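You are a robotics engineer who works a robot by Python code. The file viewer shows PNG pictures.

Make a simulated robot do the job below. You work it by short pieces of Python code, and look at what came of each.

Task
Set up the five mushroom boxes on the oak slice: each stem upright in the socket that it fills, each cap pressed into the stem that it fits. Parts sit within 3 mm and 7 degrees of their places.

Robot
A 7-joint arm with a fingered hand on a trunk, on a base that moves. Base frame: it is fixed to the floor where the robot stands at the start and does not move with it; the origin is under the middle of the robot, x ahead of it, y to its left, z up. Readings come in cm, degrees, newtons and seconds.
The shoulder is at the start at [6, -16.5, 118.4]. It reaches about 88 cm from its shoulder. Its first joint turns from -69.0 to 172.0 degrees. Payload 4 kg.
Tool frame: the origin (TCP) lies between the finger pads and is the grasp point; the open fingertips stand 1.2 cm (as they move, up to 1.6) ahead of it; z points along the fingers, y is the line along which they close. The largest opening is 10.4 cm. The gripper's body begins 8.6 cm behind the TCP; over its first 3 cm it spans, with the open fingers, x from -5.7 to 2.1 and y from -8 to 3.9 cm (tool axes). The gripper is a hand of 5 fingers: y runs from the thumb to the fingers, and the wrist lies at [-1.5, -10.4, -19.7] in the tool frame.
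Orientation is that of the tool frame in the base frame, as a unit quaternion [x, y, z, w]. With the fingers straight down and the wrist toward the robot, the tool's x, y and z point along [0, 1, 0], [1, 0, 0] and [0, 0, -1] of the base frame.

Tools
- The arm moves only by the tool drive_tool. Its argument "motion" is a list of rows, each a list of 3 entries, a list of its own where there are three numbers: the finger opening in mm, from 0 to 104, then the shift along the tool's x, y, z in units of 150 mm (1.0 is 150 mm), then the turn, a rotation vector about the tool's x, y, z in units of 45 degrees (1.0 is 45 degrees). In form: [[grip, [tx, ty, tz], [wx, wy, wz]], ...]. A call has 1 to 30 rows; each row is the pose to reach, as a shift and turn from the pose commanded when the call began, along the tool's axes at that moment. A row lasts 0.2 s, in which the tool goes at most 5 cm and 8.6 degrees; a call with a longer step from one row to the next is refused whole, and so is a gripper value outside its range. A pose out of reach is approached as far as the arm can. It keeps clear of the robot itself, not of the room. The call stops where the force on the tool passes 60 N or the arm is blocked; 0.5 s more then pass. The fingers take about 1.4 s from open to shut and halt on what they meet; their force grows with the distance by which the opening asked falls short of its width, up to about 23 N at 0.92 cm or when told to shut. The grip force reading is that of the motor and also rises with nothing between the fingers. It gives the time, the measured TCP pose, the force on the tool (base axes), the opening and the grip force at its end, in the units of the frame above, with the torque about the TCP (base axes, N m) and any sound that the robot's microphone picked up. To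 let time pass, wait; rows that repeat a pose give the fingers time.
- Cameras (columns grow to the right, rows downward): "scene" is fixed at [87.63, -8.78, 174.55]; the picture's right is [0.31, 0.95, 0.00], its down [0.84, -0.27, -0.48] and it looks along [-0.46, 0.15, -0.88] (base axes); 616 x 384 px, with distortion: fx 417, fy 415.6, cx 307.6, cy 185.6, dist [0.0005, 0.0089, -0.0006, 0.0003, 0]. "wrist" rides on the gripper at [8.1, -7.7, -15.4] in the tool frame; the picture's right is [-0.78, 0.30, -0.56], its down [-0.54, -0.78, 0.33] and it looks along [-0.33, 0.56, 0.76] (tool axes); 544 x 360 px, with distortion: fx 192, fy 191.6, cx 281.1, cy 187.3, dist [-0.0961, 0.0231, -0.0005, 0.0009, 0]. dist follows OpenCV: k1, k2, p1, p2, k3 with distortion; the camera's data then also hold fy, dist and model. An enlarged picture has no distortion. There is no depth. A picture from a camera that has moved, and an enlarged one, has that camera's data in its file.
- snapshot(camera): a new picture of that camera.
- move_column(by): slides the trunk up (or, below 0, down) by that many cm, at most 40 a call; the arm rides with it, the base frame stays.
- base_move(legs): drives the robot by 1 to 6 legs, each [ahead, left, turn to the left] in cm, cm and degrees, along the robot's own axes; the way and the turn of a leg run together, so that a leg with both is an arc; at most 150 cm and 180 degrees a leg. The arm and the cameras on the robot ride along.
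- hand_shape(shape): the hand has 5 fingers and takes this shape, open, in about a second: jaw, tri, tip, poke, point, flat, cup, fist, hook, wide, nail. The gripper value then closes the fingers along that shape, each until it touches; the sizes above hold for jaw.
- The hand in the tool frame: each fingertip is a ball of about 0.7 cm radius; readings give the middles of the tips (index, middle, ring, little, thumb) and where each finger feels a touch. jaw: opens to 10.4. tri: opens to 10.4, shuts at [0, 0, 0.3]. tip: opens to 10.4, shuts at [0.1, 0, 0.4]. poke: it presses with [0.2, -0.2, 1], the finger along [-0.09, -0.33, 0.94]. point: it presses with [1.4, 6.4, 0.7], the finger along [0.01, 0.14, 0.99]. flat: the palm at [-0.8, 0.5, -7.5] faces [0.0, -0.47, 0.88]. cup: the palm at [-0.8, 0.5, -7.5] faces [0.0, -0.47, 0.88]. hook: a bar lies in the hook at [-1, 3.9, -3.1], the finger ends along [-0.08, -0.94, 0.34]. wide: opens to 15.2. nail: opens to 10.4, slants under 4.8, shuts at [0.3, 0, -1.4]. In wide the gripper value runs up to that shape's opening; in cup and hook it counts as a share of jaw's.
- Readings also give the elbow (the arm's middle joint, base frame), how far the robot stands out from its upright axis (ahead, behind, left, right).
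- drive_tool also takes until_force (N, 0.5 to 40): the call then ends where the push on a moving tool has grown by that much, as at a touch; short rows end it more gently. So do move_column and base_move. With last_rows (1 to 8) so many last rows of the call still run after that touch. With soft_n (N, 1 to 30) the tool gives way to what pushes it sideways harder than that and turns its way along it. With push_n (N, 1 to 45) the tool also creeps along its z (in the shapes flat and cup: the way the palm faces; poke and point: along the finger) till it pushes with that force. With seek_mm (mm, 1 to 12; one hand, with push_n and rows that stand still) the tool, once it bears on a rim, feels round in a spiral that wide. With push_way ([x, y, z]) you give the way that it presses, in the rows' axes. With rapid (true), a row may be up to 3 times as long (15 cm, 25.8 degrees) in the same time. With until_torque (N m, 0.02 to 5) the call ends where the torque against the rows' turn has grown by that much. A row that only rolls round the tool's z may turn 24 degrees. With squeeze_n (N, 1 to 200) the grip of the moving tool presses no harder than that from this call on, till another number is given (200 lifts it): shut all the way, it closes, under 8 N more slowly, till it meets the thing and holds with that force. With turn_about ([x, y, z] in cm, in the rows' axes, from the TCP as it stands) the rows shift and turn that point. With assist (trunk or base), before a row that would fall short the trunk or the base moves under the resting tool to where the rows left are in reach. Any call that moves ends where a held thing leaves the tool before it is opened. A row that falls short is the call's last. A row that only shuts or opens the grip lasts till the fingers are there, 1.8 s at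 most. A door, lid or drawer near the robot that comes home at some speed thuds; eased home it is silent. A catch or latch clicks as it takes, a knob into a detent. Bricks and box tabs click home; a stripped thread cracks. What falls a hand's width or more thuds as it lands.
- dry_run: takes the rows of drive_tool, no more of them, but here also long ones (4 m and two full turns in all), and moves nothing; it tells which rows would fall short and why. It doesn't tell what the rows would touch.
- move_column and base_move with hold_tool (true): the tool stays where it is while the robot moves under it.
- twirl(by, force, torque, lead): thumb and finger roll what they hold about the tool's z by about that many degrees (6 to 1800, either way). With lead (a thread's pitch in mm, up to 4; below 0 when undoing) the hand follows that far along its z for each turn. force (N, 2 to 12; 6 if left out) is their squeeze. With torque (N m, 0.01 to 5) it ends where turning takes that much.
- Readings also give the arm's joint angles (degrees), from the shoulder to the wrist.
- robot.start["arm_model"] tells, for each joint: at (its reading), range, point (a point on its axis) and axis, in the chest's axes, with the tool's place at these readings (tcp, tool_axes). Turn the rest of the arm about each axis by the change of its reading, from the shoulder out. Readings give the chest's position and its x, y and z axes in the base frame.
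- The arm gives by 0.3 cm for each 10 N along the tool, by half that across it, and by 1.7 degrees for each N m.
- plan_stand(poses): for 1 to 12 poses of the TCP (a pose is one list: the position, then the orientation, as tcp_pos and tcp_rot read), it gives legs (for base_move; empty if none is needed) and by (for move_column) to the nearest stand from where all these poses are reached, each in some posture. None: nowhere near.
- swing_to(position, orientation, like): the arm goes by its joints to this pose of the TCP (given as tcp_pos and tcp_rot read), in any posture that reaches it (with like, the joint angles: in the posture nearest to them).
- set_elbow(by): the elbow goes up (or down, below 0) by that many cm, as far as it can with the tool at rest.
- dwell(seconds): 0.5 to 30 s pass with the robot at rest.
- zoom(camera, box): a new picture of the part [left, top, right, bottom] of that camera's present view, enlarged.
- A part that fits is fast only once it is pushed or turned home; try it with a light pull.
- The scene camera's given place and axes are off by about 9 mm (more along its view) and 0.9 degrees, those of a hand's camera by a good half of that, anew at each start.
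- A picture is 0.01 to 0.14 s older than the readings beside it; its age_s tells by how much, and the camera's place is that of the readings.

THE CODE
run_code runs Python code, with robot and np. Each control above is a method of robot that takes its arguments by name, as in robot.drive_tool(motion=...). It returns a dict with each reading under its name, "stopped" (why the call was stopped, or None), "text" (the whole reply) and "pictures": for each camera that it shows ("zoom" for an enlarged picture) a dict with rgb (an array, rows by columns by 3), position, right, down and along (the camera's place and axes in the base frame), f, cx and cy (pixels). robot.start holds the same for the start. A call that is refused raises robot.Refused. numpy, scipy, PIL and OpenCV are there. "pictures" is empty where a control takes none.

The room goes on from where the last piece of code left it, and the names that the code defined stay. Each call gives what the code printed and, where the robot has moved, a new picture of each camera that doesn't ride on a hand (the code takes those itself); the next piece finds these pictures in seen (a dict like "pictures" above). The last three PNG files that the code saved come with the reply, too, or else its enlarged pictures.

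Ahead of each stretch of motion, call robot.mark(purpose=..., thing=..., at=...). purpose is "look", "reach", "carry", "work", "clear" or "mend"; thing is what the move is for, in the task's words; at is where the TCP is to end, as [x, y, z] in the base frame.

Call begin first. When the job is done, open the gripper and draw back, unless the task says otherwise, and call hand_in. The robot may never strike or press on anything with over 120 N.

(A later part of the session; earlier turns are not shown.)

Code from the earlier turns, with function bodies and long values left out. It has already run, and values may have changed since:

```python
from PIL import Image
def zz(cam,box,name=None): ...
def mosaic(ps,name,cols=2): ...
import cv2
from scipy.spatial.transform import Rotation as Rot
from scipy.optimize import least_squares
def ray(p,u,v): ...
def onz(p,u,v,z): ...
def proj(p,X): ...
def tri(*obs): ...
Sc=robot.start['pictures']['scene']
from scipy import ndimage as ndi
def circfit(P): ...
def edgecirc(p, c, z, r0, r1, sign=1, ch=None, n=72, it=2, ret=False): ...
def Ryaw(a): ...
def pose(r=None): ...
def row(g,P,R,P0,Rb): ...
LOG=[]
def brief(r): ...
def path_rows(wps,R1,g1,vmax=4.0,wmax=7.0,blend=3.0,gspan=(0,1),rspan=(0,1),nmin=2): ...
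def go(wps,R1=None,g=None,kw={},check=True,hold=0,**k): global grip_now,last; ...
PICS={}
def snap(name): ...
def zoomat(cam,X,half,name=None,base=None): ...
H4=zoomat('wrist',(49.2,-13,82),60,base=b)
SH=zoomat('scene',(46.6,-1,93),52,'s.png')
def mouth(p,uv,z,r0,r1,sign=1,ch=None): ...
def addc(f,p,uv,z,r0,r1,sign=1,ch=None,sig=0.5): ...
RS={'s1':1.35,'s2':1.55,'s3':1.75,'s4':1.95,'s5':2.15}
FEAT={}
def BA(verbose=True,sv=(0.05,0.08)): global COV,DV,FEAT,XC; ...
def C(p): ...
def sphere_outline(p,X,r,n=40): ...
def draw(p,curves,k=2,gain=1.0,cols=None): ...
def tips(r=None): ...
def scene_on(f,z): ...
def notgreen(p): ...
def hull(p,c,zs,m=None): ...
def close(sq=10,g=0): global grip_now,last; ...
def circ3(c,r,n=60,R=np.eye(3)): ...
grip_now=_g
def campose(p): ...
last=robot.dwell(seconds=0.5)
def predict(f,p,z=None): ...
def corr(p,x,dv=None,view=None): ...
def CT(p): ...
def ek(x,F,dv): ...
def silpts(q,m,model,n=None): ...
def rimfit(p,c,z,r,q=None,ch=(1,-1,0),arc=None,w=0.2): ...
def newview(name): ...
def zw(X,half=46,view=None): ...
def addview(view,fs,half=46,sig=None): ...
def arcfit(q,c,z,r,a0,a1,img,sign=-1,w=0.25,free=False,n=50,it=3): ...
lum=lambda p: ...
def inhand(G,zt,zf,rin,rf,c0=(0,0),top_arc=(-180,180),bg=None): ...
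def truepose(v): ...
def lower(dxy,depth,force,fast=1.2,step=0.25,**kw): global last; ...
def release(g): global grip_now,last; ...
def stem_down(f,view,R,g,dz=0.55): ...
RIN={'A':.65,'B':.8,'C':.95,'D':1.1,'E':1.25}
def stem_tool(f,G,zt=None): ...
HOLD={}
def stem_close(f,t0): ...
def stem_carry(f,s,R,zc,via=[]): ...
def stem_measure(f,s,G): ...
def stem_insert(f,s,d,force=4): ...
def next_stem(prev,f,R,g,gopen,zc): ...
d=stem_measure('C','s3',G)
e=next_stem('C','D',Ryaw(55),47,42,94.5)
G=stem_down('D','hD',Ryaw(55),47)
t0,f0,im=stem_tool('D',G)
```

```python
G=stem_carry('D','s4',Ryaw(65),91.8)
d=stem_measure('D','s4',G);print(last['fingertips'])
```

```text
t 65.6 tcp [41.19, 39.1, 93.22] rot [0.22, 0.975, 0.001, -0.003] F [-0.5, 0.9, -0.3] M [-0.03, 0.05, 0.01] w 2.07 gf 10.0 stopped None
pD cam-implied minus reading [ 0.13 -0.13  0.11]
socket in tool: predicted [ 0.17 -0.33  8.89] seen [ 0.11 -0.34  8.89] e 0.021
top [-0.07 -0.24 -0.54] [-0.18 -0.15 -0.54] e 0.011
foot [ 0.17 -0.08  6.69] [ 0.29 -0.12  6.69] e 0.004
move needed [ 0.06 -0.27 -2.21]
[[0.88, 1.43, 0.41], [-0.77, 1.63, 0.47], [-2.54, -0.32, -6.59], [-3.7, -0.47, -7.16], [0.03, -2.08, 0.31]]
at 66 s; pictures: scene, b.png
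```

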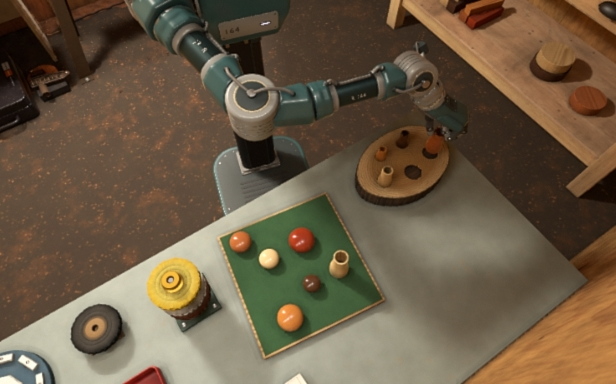

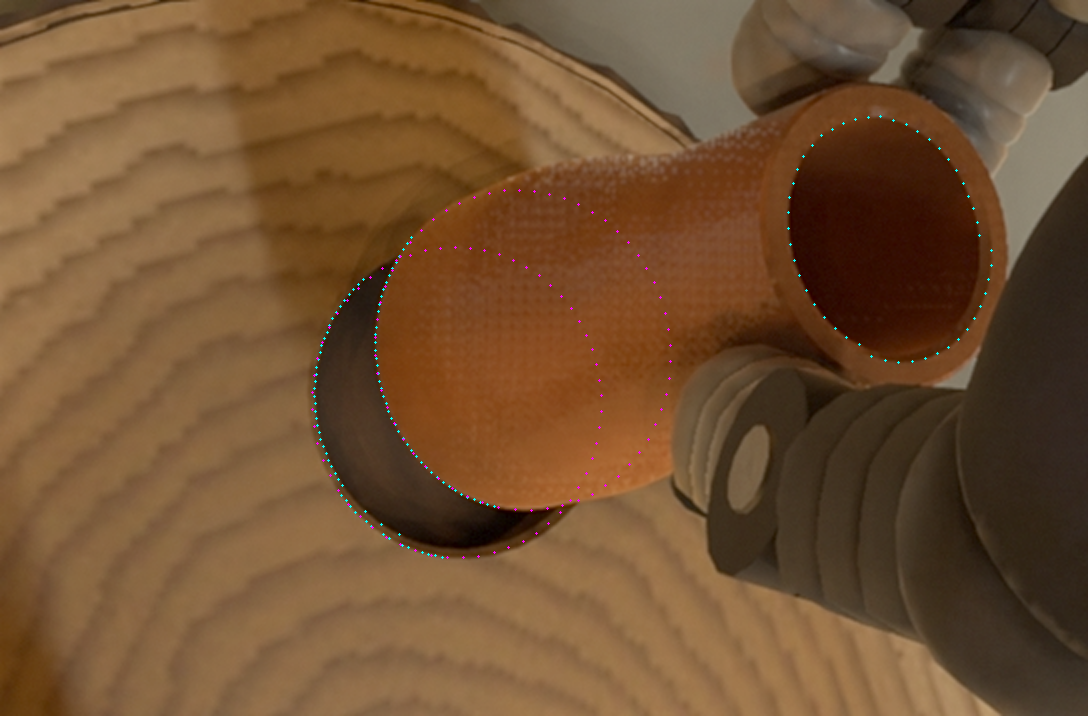

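```python
def insert_tilt(t1,f1,c1,view,force=4,extra=1.7):
    # t1,f1: top and foot in tool; c1: target centre in tool
    global last
    P,R=pose();Rt=truepose(view)[1]
    ax=Rt@(f1-t1);ax/=np.linalg.norm(ax)
    rv=np.cross(ax,[0,0,-1.]);print('tilt fix',np.degrees(rv))
    F0=P+R@f1;dd=Rt@(c1-f1);h=-dd[2]
    ds=[0.4,0.8,1.2]+list(np.arange(1.45,h+extra,0.25));rows=[]
    for i,z in enumerate(ds):
        a=min(1,(i+1)/3);Ri=Rot.from_rotvec(rv*a).as_matrix()@R
        Fi=F0+[dd[0]*a,dd[1]*a,-z];rows.append(row(grip_now,Fi-Ri@f1,Ri,P,R))
    dr=robot.dry_run(motion=rows)['text'];assert dr.startswith('every'),dr
    last=robot.drive_tool(motion=rows,until_force=force);LOG.append(last);brief(last)
    P2,R2=pose();m=P2+R2@f1-F0;print('foot went',m,'wanted',dd,'depth',-m[2]-h);return -m[2]-h
dep=insert_tilt(np.array([-0.16,-0.15,-0.54]),np.array([0.29,-0.12,6.69]),np.array([0.16,-0.31,8.89]),'pD')
newview('iD');G=zw(FEAT['s4']+[0,0,3],54,'iD');q=C(G)
Image.fromarray(draw(G,[proj(q,circ3(FEAT['s4'],RS['s4'])),proj(q,circ3([*FEAT['s4'][:2],88.51+2.26],1.43))],k=2,gain=1.3)).save('a.png')
```

```text
tilt fix [-1.93 -3.34 -0.  ]
t 68.9 tcp [40.85, 39.11, 90.18] rot [0.22, 0.975, -0.008, 0.031] F [0.2, -0.4, 0.7] M [0.0, -0.04, 0.01] w 2.09 gf 10.3 stopped stopped in row 13: the force on the tool changed by as much as was asked; the commanded pose now lies on the row's line, as far along as the tool got
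foot went [ 0.08 -0.21 -3.05] wanted [ 0.03 -0.22 -2.2 ] depth 0.8456407346789128
iD cam-implied minus reading [-0.04 -0.17 -0.16]
at 69 s; pictures: scene, a.png
```

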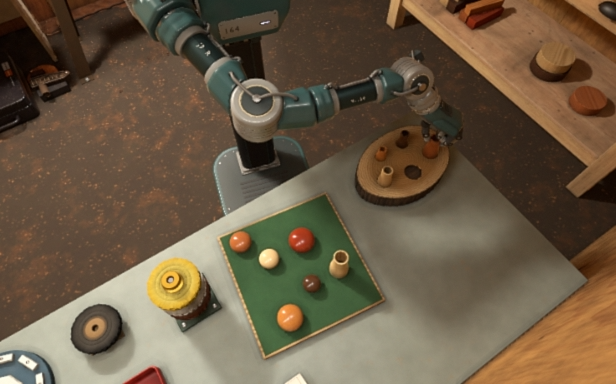

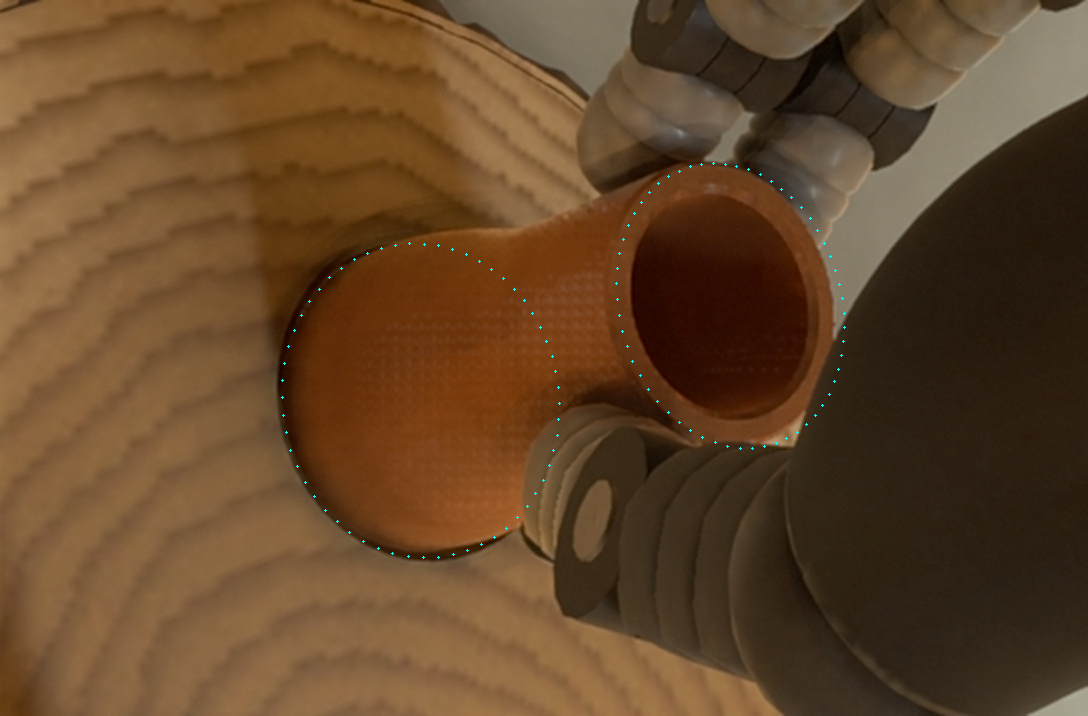

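```python
e=next_stem('D','E',Ryaw(50),50,45,95.5)
assert e<0.4
G=stem_down('E','hE',Ryaw(50),50,dz=0.65)
t0,f0,im=stem_tool('E',G);Image.fromarray(im).save('b.png')
```

```text
t 70.4 tcp [40.84, 39.11, 90.15] rot [0.22, 0.975, -0.009, 0.031] F [0.0, -0.8, -0.8] M [-0.02, 0.03, 0.02] w 4.55 gf 0.0 stopped None
t 74.7 tcp [61.92, 6.69, 91.94] rot [0.338, 0.941, -0.002, -0.003] F [-0.4, 0.0, -0.2] M [0.05, -0.02, 0.01] w 4.82 gf 0.1 stopped None
hE cam-implied minus reading [-0.14 -0.07  0.13]
top [ 0.01 -0.02  2.48] r 1.30 e 0.011 foot [ 0.04  0.03 10.73] e 0.004 tilt deg [0.22 0.37]
predicted [0.04 0.04 2.48]
t 75.6 tcp [62.15, 6.62, 88.92] rot [0.343, 0.939, -0.001, 0.003] F [0.3, -0.4, -0.1] M [-0.02, -0.02, 0.01] w 4.82 gf 0.1 stopped None
gE cam-implied minus reading [-0.21  0.   -0.1 ]
top [ 0.14 -0.08 -0.65] r 1.29 e 0.013 foot [ 0.22 -0.03  7.59] e 0.002 tilt deg [0.52 0.33]
at 76 s; pictures: scene, a.png, b.png
```

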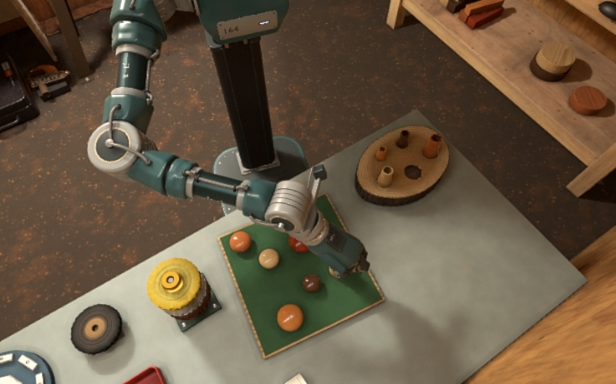

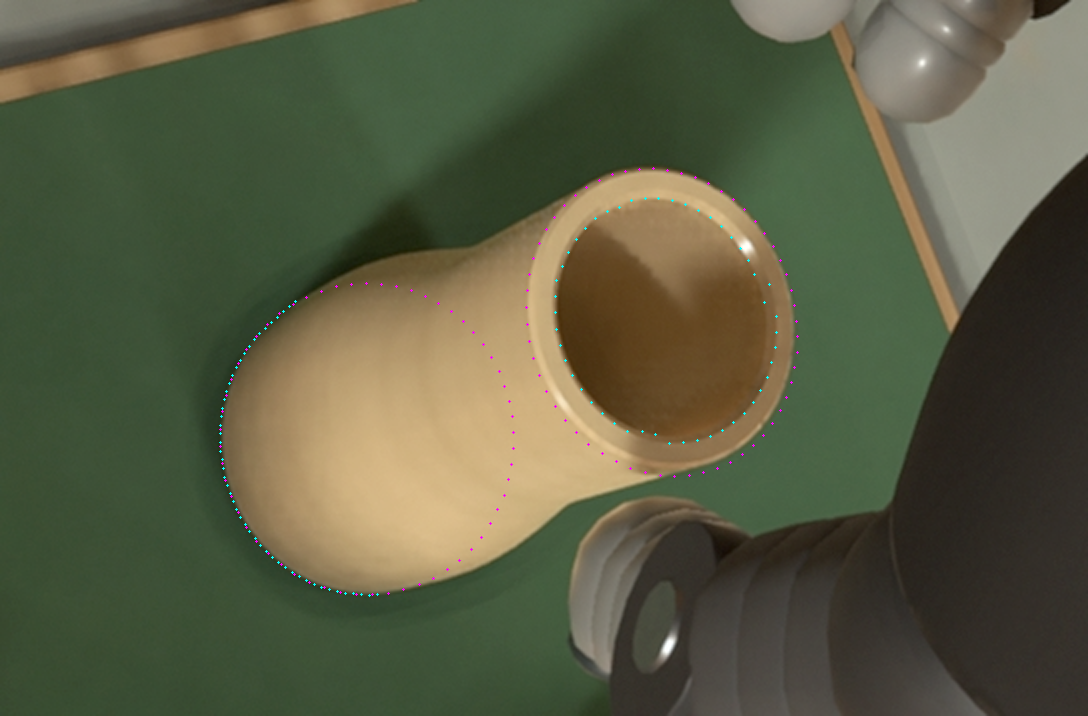

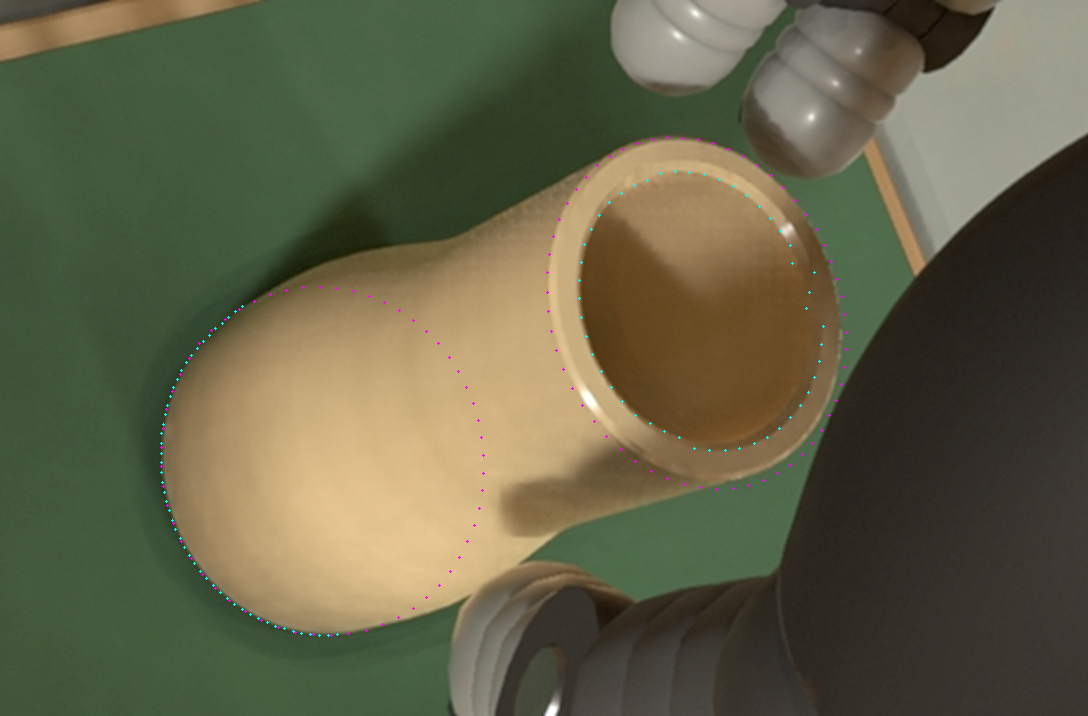

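```python
def stem_close(f,t0):
    close(10)
    nm='c'+f;newview(nm);G=zw(FEAT[f]-[0,0,2.5],50,nm)
    t,ft,im=stem_tool(f,G,t0[2]);HOLD[f]=(t,ft);Image.fromarray(im).save('a.png')
    assert np.linalg.norm((ft-t)[:2])<0.6 and last['grasp_force']>4
CAP0={'brown':(63.4,-0.3),'cream':(54.9,-7.8),'orange':(48.9,-13.1),'big':(69.1,-7.0),'red':(52.9,0.7)}
CV={k:[] for k in CAP0}
for k in ('red','brown'): CV[k].append(zw([*CAP0[k],83],50,'gE'))
stem_close('E',t0)
G=stem_carry('E','s5',Ryaw(60),91.8)
d=stem_measure('E','s5',G);print(last['fingertips'])
```

```text
t 77.7 tcp [62.13, 6.62, 88.92] rot [0.343, 0.939, -0.001, 0.003] F [0.3, 0.4, 0.7] M [-0.05, 0.01, 0.0] w 2.5 gf 10.2 stopped None
[[0.92, 1.8, 0.36], [-0.94, 1.65, 0.41], [-2.44, -0.75, -6.27], [-3.6, -0.81, -6.86], [-0.01, -2.32, 0.33]] ['touch: [[0.72, 1.31, 0.45], [-0.63, 1.24, 0.39], -, -, [0.09, -1.72, 0.3]]']
cE cam-implied minus reading [-0.21  0.   -0.1 ]
top [ 0.17 -0.24 -0.65] r 1.30 e 0.016 foot [ 0.22 -0.03  7.59] e 0.002 tilt deg [0.32 1.45]
t 82.2 tcp [45.11, 32.24, 94.03] rot [0.259, 0.966, 0.003, -0.001] F [0.3, -1.1, -0.6] M [-0.02, 0.0, 0.01] w 2.5 gf 10.6 stopped None
pE cam-implied minus reading [ 0.02 -0.1   0.02]
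socket in tool: predicted [ 0.24 -0.09  9.66] seen [ 0.14 -0.12  9.66] e 0.004
top [ 0.17 -0.24 -0.65] [ 0.18 -0.2  -0.65] e 0.012
foot [ 0.22 -0.03  7.59] [ 0.36 -0.05  7.59] e 0.002
move needed [ 0.15 -0.16 -2.07]
[[0.92, 1.8, 0.36], [-0.87, 1.77, 0.45], [-2.5, -0.49, -6.55], [-3.68, -0.45, -6.99], [-0.01, -2.32, 0.33]]
at 82 s; pictures: scene, a.png, b.png
```

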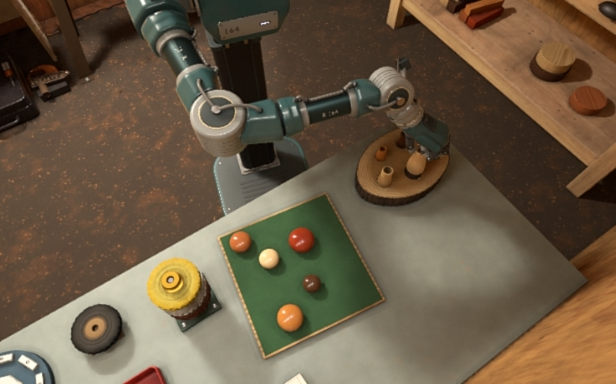

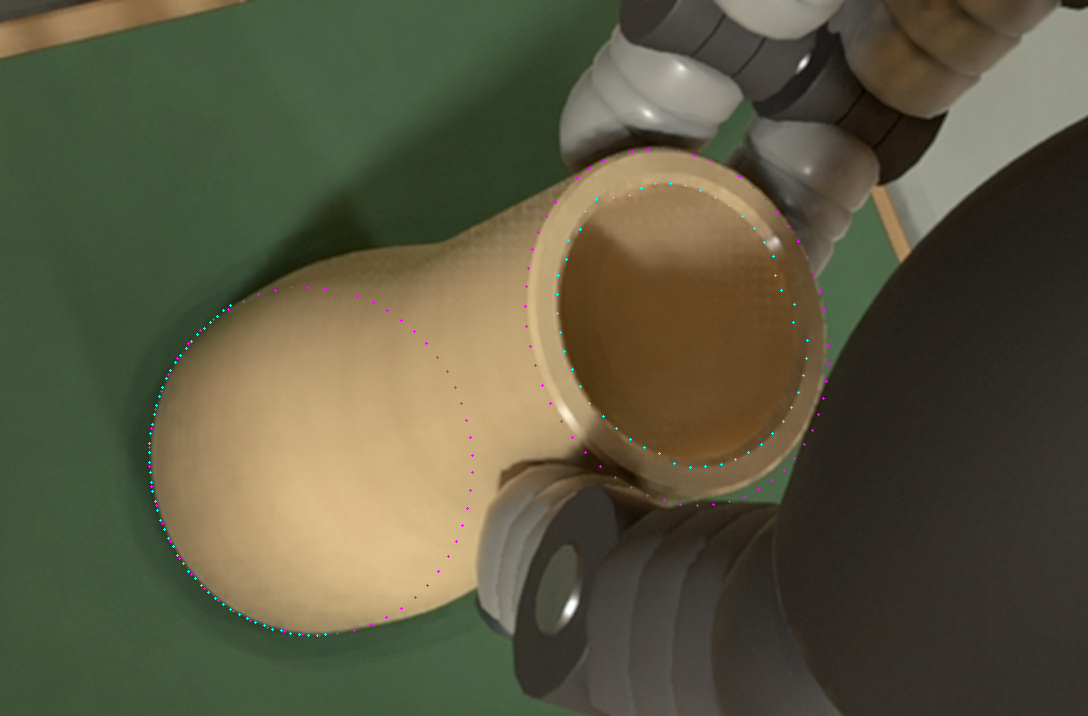

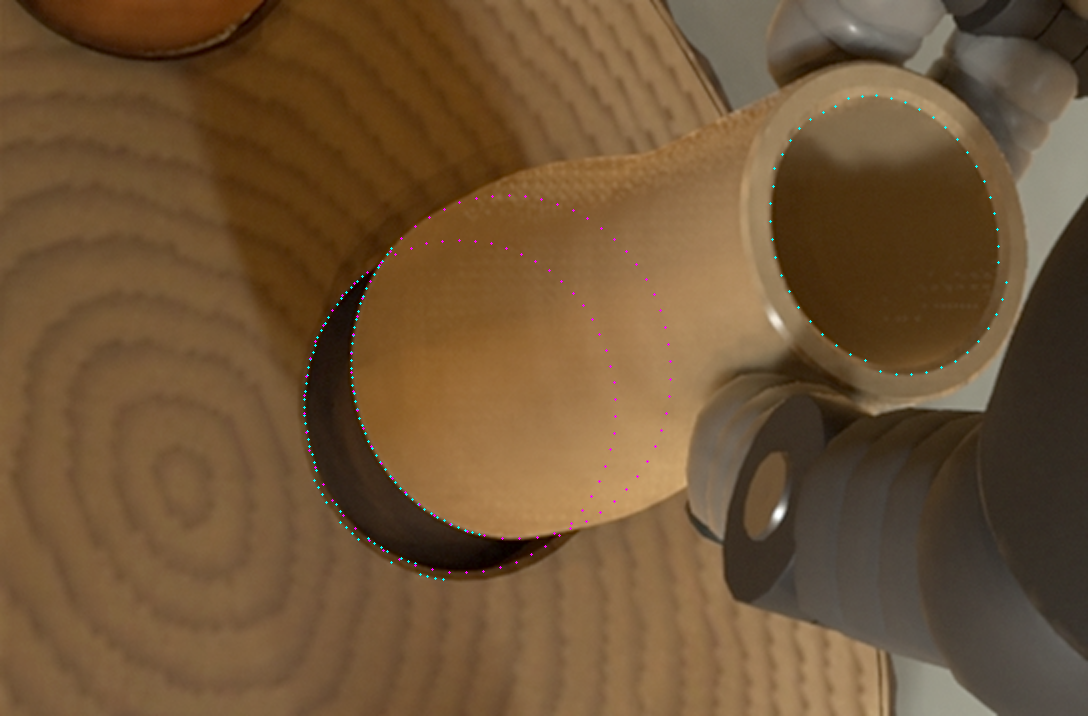

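```python
dep=insert_tilt(np.array([0.19,-0.19,-0.65]),np.array([0.36,-0.05,7.59]),np.array([0.16,-0.11,9.66]),'pE')
newview('iE');G=zw(FEAT['s5']+[0,0,3],56,'iE');q=C(G)
Image.fromarray(draw(G,[proj(q,circ3(FEAT['s5'],RS['s5'])),proj(q,circ3([*FEAT['s5'][:2],89.52+2.26],1.58))],k=2,gain=1.3)).save('a.png')
Image.fromarray(draw(PICS['iE'],[],k=2,gain=1.2)).save('b.png')
```

```text
tilt fix [-1.74 -0.5  -0.  ]
t 85.2 tcp [45.28, 32.36, 91.06] rot [0.26, 0.965, -0.012, 0.006] F [0.5, 1.1, 1.7] M [0.04, 0.01, -0.01] w 2.5 gf 9.9 stopped stopped in row 13: the force on the tool changed by as much as was asked; the commanded pose now lies on the row's line, as far along as the tool got
foot went [ 0.21 -0.13 -2.97] wanted [ 0.14 -0.14 -2.07] depth 0.9031326276409559
iE cam-implied minus reading [-0.11 -0.08 -0.15]
at 85 s; pictures: scene, a.png, b.png
```

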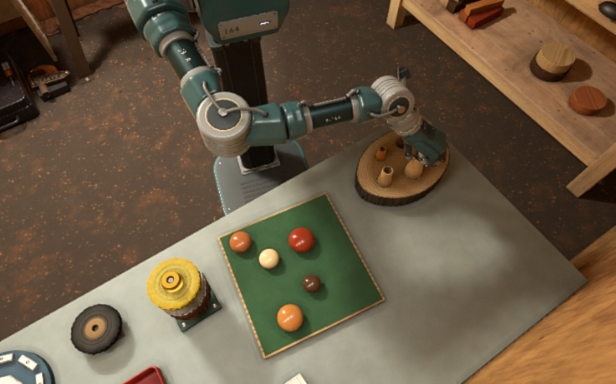

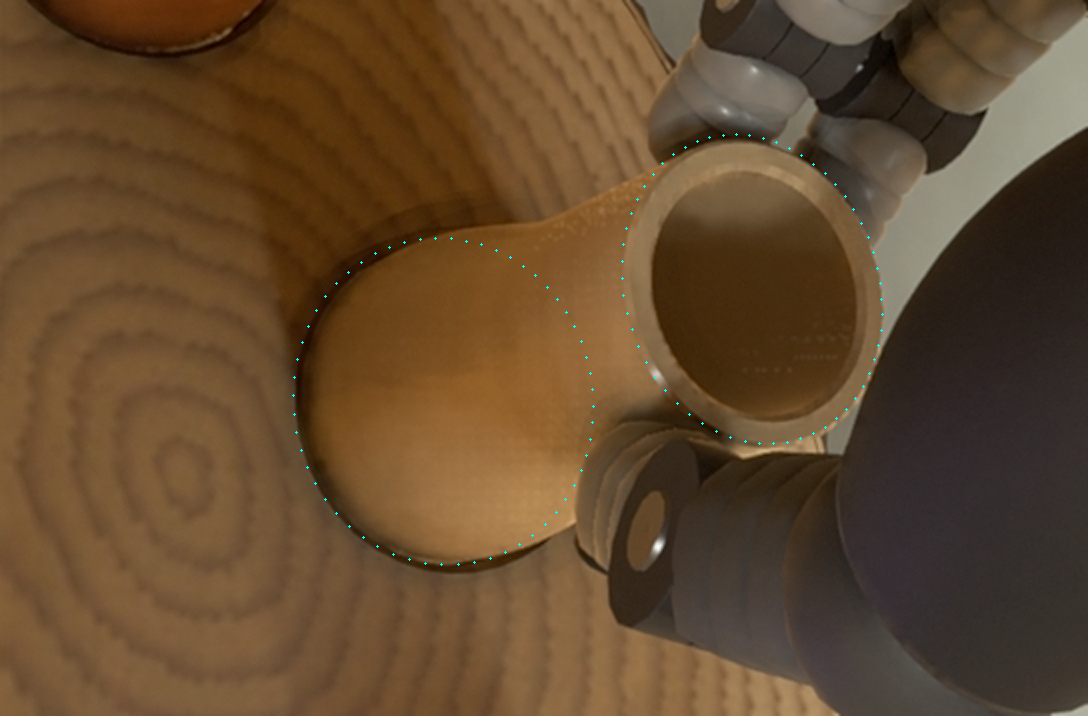

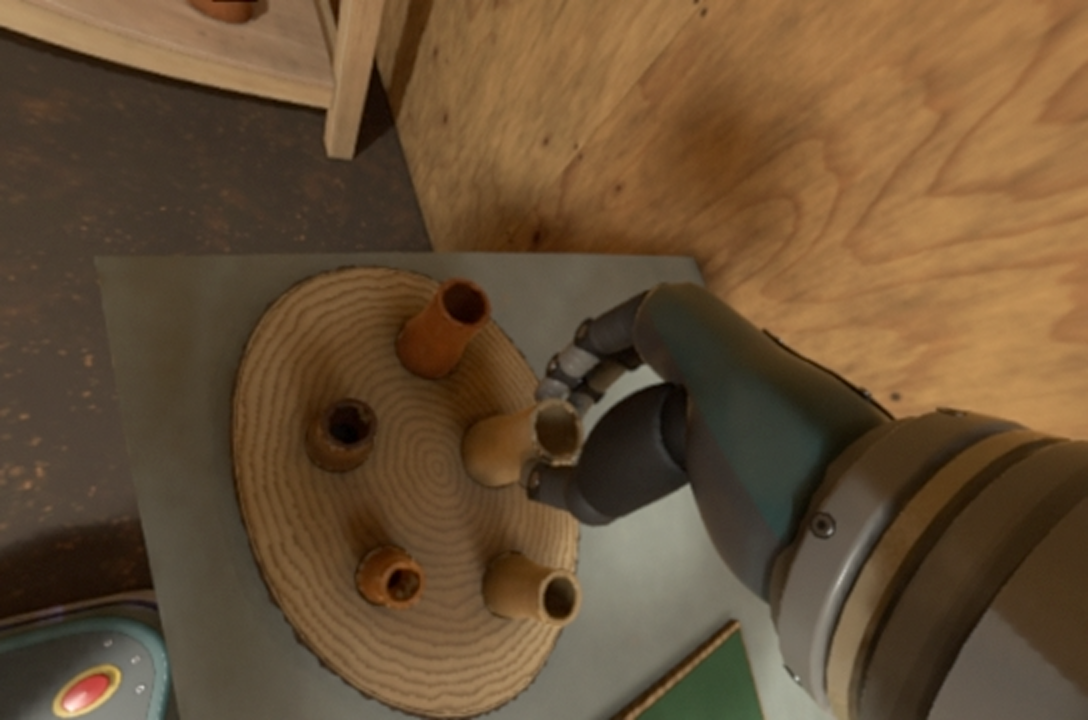

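```python
SOC=dict(zip('ABCDE',['s1','s2','s3','s4','s5']))
MV={f:zw([*FEAT[SOC[f]][:2],FEAT[f][2]+2.26],46,'iE') for f in 'ABCD'}
mosaic([draw(MV[f],[proj(C(MV[f]),circ3([*FEAT[SOC[f]][:2],FEAT[f][2]+2.26],RIN[f]+.33))],k=1,gain=1.3) for f in 'ABCD'],'m1.png')
for k in CAP0: CV[k].append(zoomat('scene',[*CAP0[k],83],52,base=C({**Sc,'cam':'scene'})))
CV['orange'].append(H4)
mosaic([p for k in CV for p in CV[k]],'m2.png',cols=3)
```

```text
at 85 s; pictures: m1.png, m2.png
```

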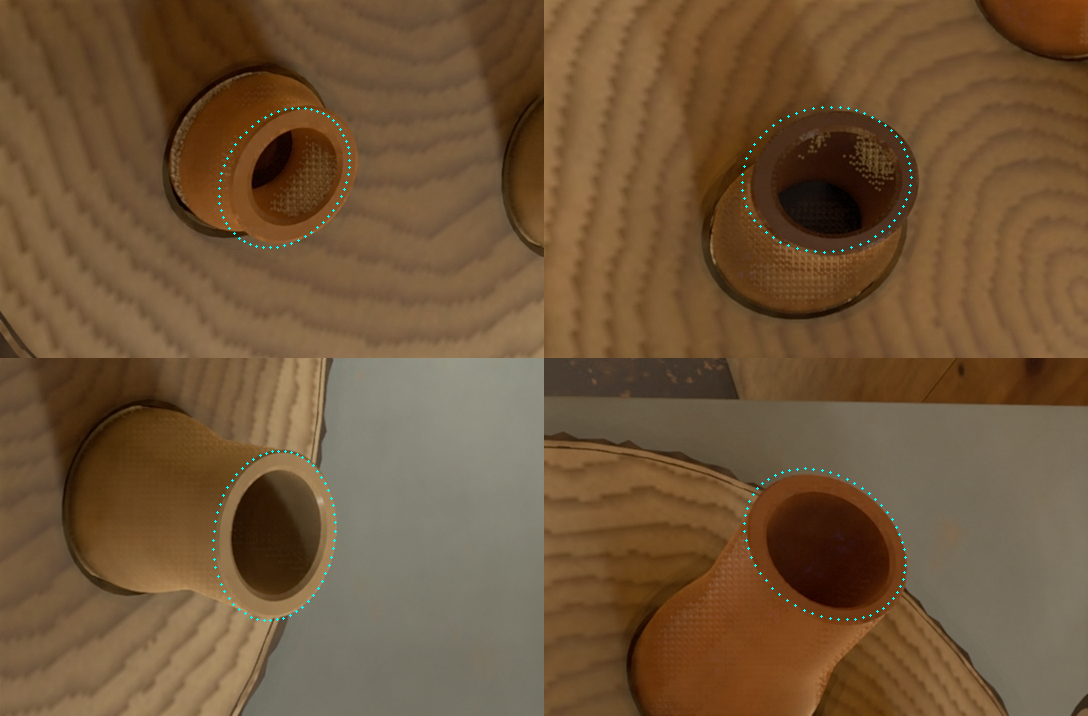

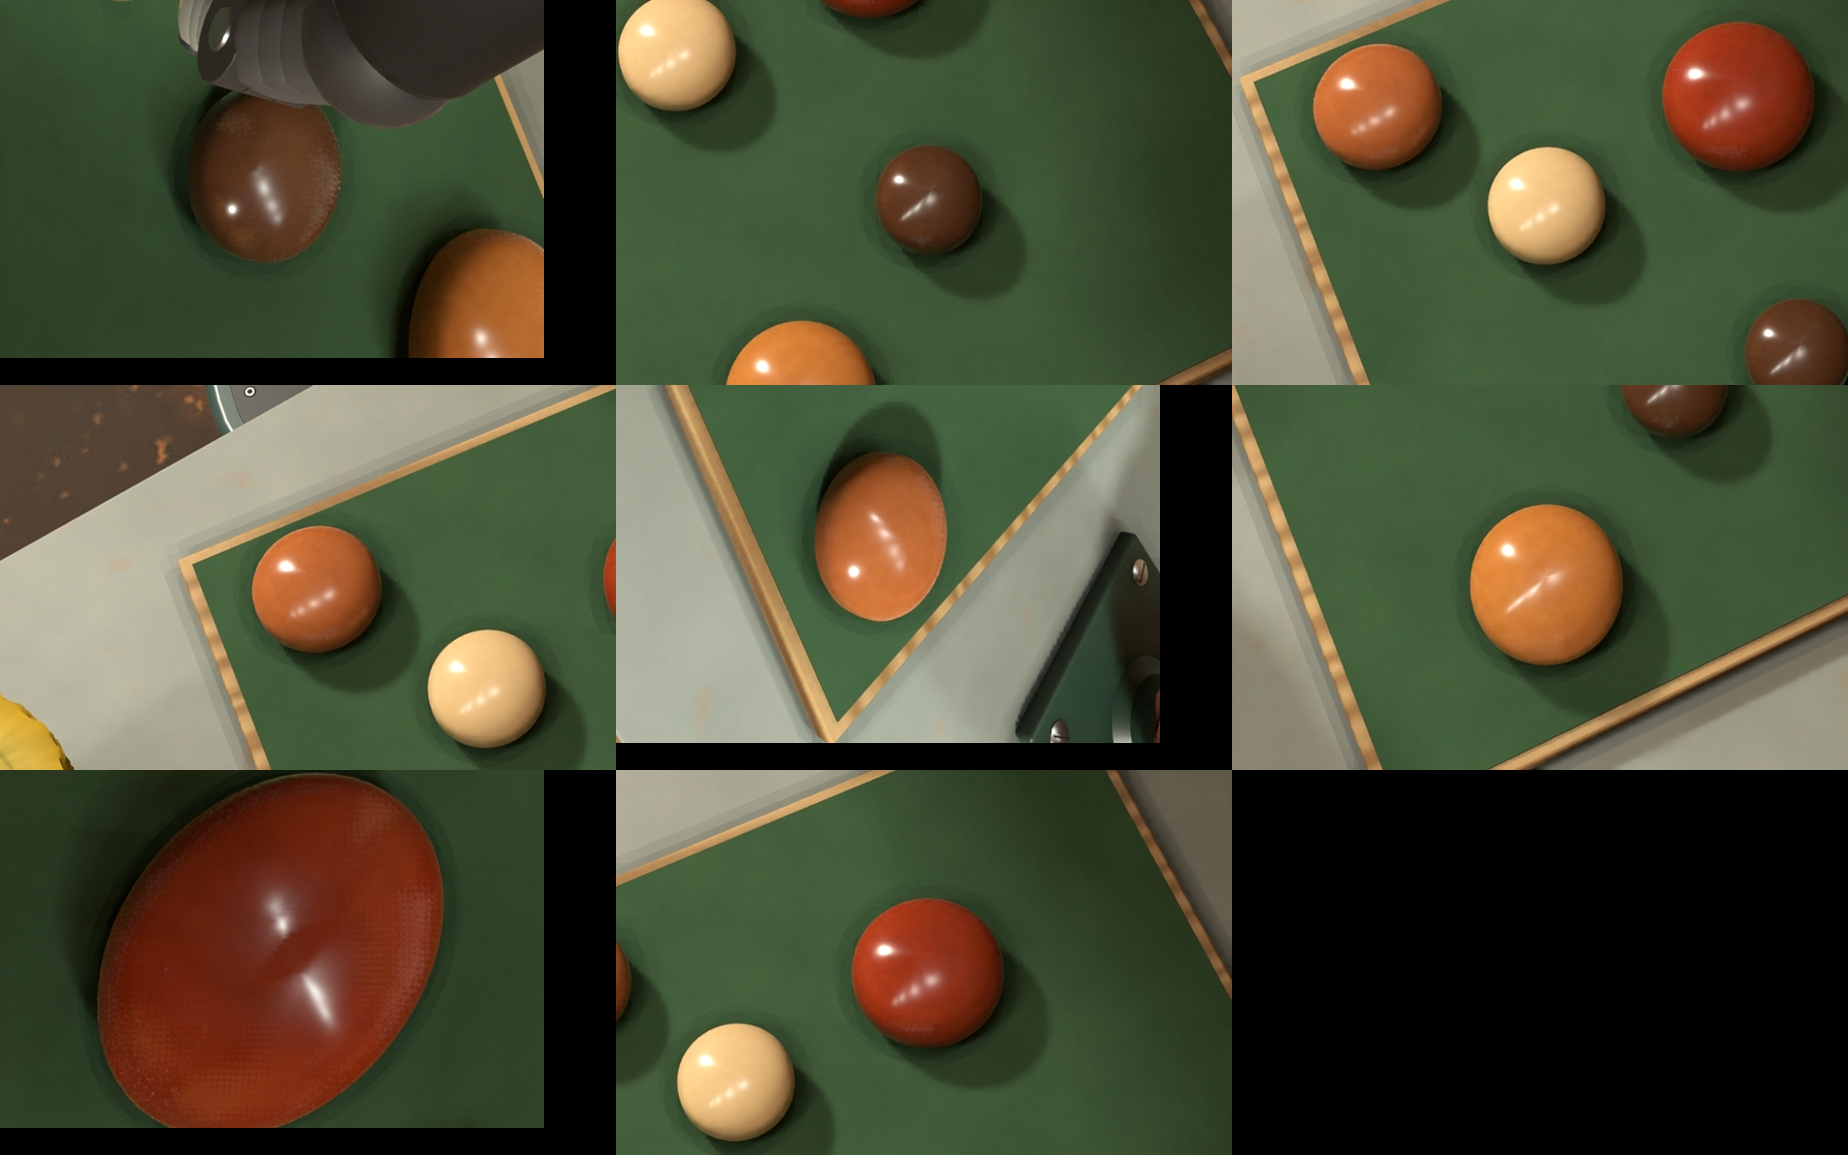

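```python
def contour(p,uv,m=None,rmin=25,rmax=260,n=240):
    m=notgreen(p) if m is None else m;H,W=m.shape;out=[]
    rr=np.arange(rmin,rmax,0.25)
    for a in np.linspace(0,2*np.pi,n,endpoint=False):
        U=uv[0]+rr*np.cos(a);V=uv[1]+rr*np.sin(a)
        v=ndi.map_coordinates(m,[V,U],order=1,mode='constant',cval=1)
        k=np.argmax(v<0)
        if k>0:
            lo,hi=max(0,k-16),min(len(rr),k+10);g=np.gradient(v)[lo:hi];k=lo+np.argmin(g)
            out.append([U[k],V[k]])
        else: out.append([np.nan,np.nan])
    return np.array(out)
def planes(q,cont,valid=None):
    ok=~np.isnan(cont[:,0]);ok=ok if valid is None else ok&valid
    idx=np.where(ok)[0];N=[];n=len(cont)
    for th in np.linspace(0,2*np.pi,72,endpoint=False):
        d=np.array([np.cos(th),np.sin(th)]);s=cont[idx]@d;k=idx[np.argmax(s)]
        if not all(ok[(k+j)%n] for j in range(-3,4)): continue
        pt=cont[k];t=np.array([-d[1],d[0]])
        r1=ray(q,*(pt-t*20))[1];r2=ray(q,*(pt+t*20))[1];nn=np.cross(r1,r2);nn/=np.linalg.norm(nn)
        if nn@ray(q,*(pt+d*20))[1]<0: nn=-nn
        N.append([*nn,nn@q['position']])
    return np.array(N)
def capres(N,c,R,a,b,band=0,ax=np.array([0,0,1.])):
    nz=N[:,:3]@ax;nr2=1-nz**2
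    return N[:,:3]@c+np.sqrt(R*R*nr2+np.where(nz>0,a,b)**2*nz**2)+band*np.maximum(nz,0)-N[:,3]
CAP={};PL={}
for k in CAP0:
    Ns=[]
    for p in CV[k]:
        q=C(p);uv=proj(q,[*CAP0[k],83])[0];ct=contour(p,uv);valid=None
        if k=='brown' and p['cam']=='wrist': valid=ct[:,1]>112
        Ns.append(planes(q,ct,valid))
    PL[k]=np.vstack(Ns)
    if len(Ns)>1:
        f=least_squares(lambda s:capres(PL[k],s[:3],*s[3:]),[*CAP0[k],82.5,2.5,1.5,.3],loss='cauchy',f_scale=.02);print(k,f.x,np.median(abs(f.fun)))
        f=least_squares(lambda s:capres(PL[k],s[:3],s[3],s[4],0,s[5]),[*CAP0[k],82.5,2.5,1.5,.3],loss='cauchy',f_scale=.02);print('  band',f.x,np.median(abs(f.fun)))
        CAP[k]=f.x
```

```text
brown [63.5  -0.22 82.46  2.03  1.49  1.82] 0.015681050446519684
  band [63.5  -0.23 82.01  1.98  1.02  0.69] 0.013148079499039511
orange [ 49.04 -13.01  82.51   2.56   1.71   2.42] 0.013158215413160423
  band [ 49.04 -13.01  81.95   2.51   1.12   0.83] 0.009726911263483018
red [53.03  0.7  82.26  3.02  3.26  1.33] 0.011876977380595122
  band [53.02  0.7  82.12  3.01  2.88  0.3 ] 0.01149548369748743
at 85 s; pictures: none, as the robot has not moved
```

```python
P,R=truepose('hA');q=C(SH)
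for nm,uv,x in [('ring PIP',(640,533),-3.3),('little PIP',(538,548),-4.8),('little DIP',(470,455),-4.5),('mid PIP',(848,503),-1.7),('mid DIP',(803,545),-1.65),('mid PIP outer',(926,440),-0.85)]:
    o,d=ray(q,uv[0]/2,uv[1]/2);o=R.T@(o-P);d=R.T@d;print(nm,o+d*(x-o[0])/d[0])
CN={'brown':'smallest cap','cream':'second cap','orange':'middle cap','big':'fourth cap','red':'largest cap'}
for k in ('cream','big'):
    f=least_squares(lambda s:capres(PL[k],np.array([s[0],s[1],82.0]),s[2],s[3],0,0.8),[*CAP0[k],2.5,1.2],loss='cauchy',f_scale=.02);CAP[k]=np.array([f.x[0],f.x[1],82,f.x[2],f.x[3],.8]);print(k,CAP[k])
P=pose()[0]
robot.mark(purpose='clear',thing='largest stem',at=[float(P[0]),float(P[1]),95.5])
release(47)
def cap_hover(k,R,zc,via=[]):
    P=pose()[0];X=CAP[k]
    robot.mark(purpose='reach',thing=CN[k],at=[float(X[0]),float(X[1]),82.75])
    go([(P[0],P[1],zc)]+via+[(X[0],X[1],90.5),(X[0],X[1],86.0)],R,20*X[3]+17,vmax=4.0,blend=3,rspan=(0.15,0.85),gspan=(0.25,0.9))
    v='h'+k;newview(v);G=zw([X[0],X[1],82.8],50,v);return G
def capcurves(q,s,ax=None):
    return [proj(q,circ3(s[:3],s[3])),proj(q,circ3(s[:3]+np.array([0,0,s[5]]),s[3]))]
G=cap_hover('brown',Ryaw(60),96.0,[(51,21,95.5)])
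Image.fromarray(draw(G,capcurves(C(G),CAP['brown']),k=2,gain=1.5)).save('a.png')
SS=zoomat('scene',[41,31,88],56,base=C({**Sc,'cam':'scene'}));q=C(SS)
Image.fromarray(draw(SS,[proj(q,circ3([*FEAT[SOC[f]][:2],FEAT[f][2]+2.2],RIN[f]+.33)) for f in 'ABCDE'],k=2,gain=1.3)).save('b.png')
```

```text
ring PIP [-3.3   2.05 -2.33]
little PIP [-4.8   0.91 -3.46]
little DIP [-4.5  -0.44 -5.33]
mid PIP [-1.7   5.38 -3.72]
mid DIP [-1.65  4.4  -0.97]
mid PIP outer [-0.85  6.47 -5.64]
cream [55.02 -7.72 82.    2.28  0.79  0.8 ]
big [69.06 -6.88 82.    2.78 -0.    0.8 ]
t 87.0 tcp [45.28, 32.35, 91.01] rot [0.26, 0.965, -0.013, 0.006] F [0.8, -0.1, 0.2] M [-0.01, -0.03, 0.02] w 4.73 gf 0.1 stopped None
t 91.2 tcp [63.48, -0.14, 86.02] rot [0.26, 0.966, 0.001, 0.002] F [-0.1, 0.5, -0.4] M [0.02, 0.01, -0.02] w 5.57 gf 0.1 stopped None
hbrown cam-implied minus reading [-0.02 -0.07 -0.07]
at 91 s; pictures: scene, a.png, b.png
```

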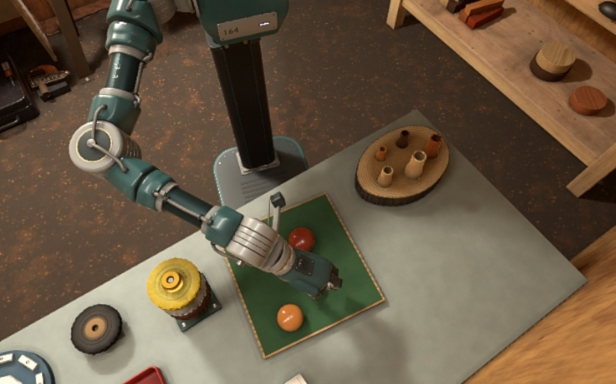

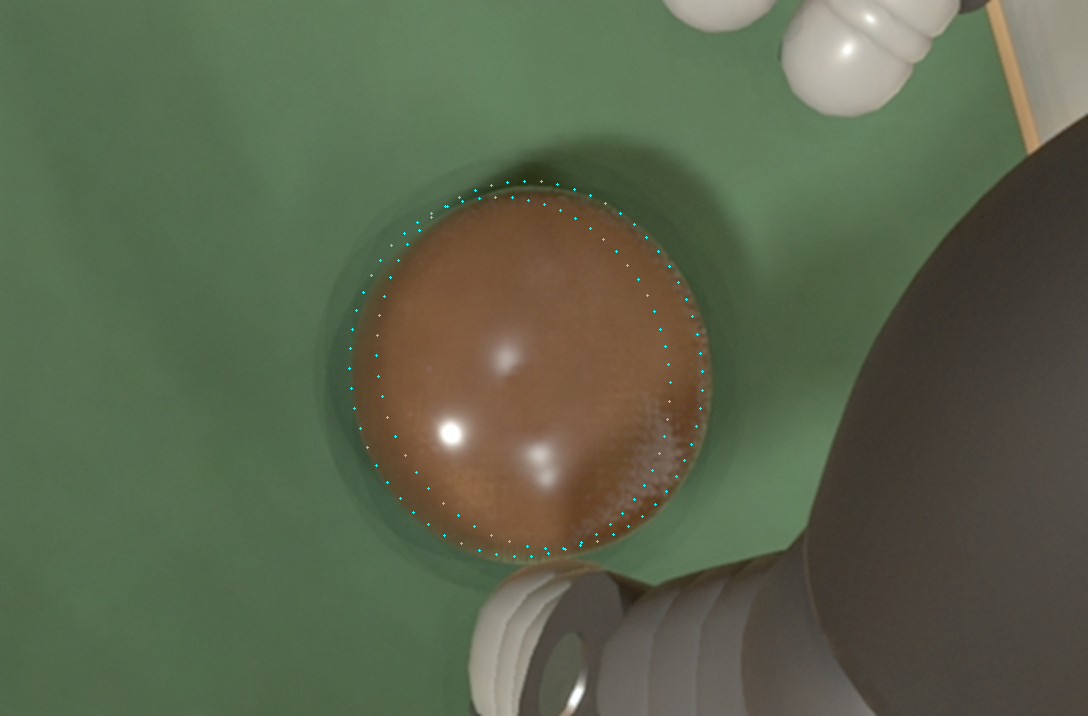

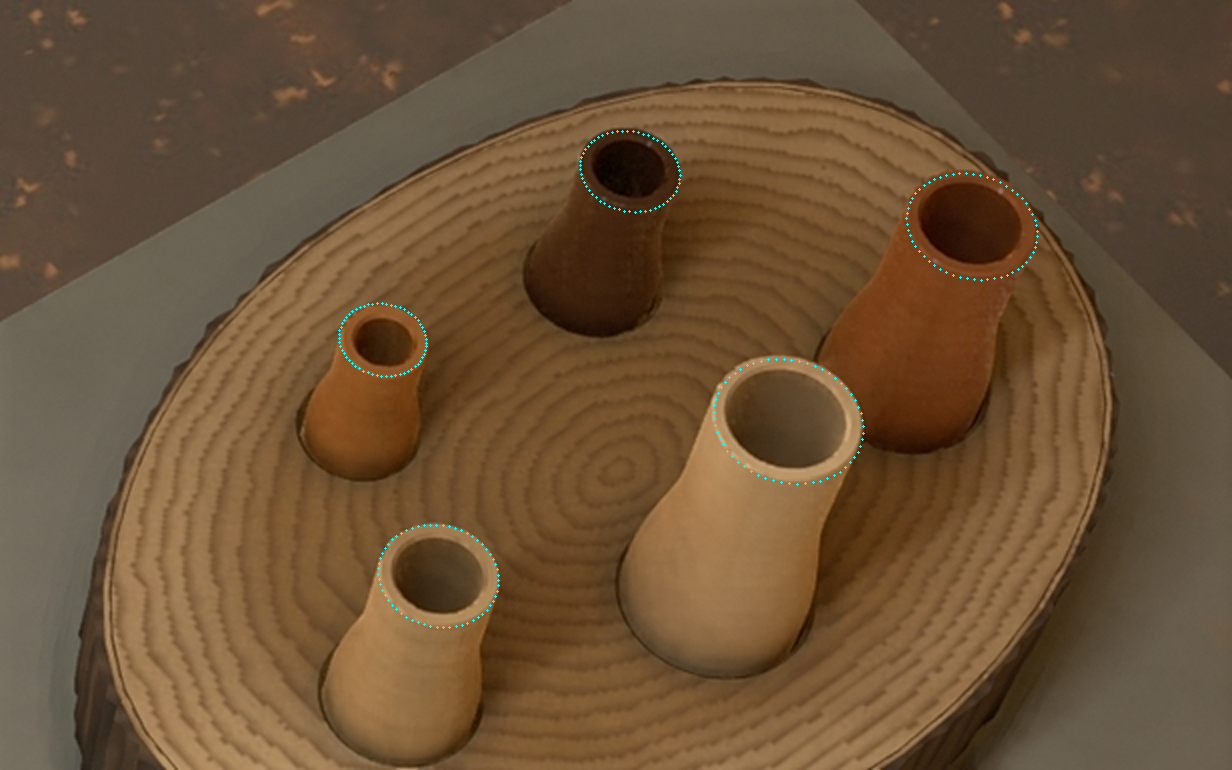

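```python
def cont2(q,p,s,w=0.35,n=180,m=None,tool=False):
    # silhouette search about the model's predicted outline; returns points and a quality
    m=notgreen(p) if m is None else m
    sg=-1 if tool else 1
    pts=np.vstack([circ3(s[:3]+np.array([0,0,sg*z]),r,90) for z,r in [(0,s[3]),(s[5],s[3])]+[(s[5]+s[4]*np.sin(t),s[3]*np.cos(t)) for t in np.linspace(.1,1.4,10)]])
    U=proj(q,pts);hl=cv2.convexHull(U.astype(np.float32))[:,0];c=hl.mean(0)
    a=np.arctan2(*(hl-c).T[::-1]);r=np.linalg.norm(hl-c,axis=1);o=np.argsort(a)
    px=q['f']/((s[:3]-q['position'])@q['along']);out=[]
    for th in np.linspace(-np.pi,np.pi,n,endpoint=False):
        r0=np.interp(th,a[o],r[o],period=2*np.pi);rr=np.arange(r0-w*px,r0+w*px,.25)
        Uu,Vv=c[0]+rr*np.cos(th),c[1]+rr*np.sin(th)
        v=ndi.map_coordinates(m,[Vv,Uu],order=3,mode='nearest');k=np.argmin(np.gradient(v))
        good=v[0]>0.06 and v[min(k+16,len(v)-1):].max()<0
        out.append([Uu[k],Vv[k]] if good else [np.nan]*2)
    return np.array(out)
q=C(G);ct=cont2(q,G,CAP['brown']);N3=planes(q,ct);print(len(N3))
CV['brown'].append(G)
N=np.vstack([PL['brown'],N3])
f=least_squares(lambda s:capres(N,s[:3],s[3],s[4],0,s[5]),CAP['brown'],loss='cauchy',f_scale=.02);print(f.x,np.median(abs(f.fun)));print(np.round(f.fun[-len(N3):]*100))
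f=least_squares(lambda s:capres(N3,np.array([s[0],s[1],82.]),s[2],s[3],0,s[4]),[63.5,-.2,2,1,.7],loss='cauchy',f_scale=.02);print(f.x,np.median(abs(f.fun)));print(np.round(f.fun*100))
Image.fromarray(draw(G,[ct[~np.isnan(ct[:,0])][::2]],k=2,gain=1.5)).save('a.png')
b=PICS['hbrown'];Image.fromarray(draw(b,[],k=2,gain=1.2)).save('b.png')
```

```text
63
[63.51 -0.26 81.92  1.96  0.    0.98] 0.01838396040163559
[-2. -2. -2. -3. -2. -2. -2. -2. -2. -1. -2. -1. -2. -4. -4. -3. -3. -2. -1. -1. -2. -1. -1. -1. -0.  1.  2.  3.  3.  2.  2.  3.  3.  4.  4.  5.  6.  9.  6.
  1.  1.  3.  6. 10. 11. 12. 10.  8.  6.  5.  5.  5.  5.  4.  4.  3.  2.  0. -0. -0. -1. -1. -1.]
[63.47 -0.32  1.94  1.04  0.82] 0.006267963404070542
[-1. -0. -1. -1. -1. -1. -1. -1.  0.  1.  0.  1.  1. -1. -0. -0.  0.  1.  1.  1. -0. -0. -1. -1. -0.  0.  0.  1.  1. -0. -1. -0. -1. -1. -1. -0.  1.  4.  0.
 -5. -5. -4. -1.  2.  3.  4.  2.  0. -1. -1. -0.  0.  0.  0.  1.  1.  1. -0. -0.  1.  0.  0.  0.]
at 91 s; pictures: a.png, b.png
```

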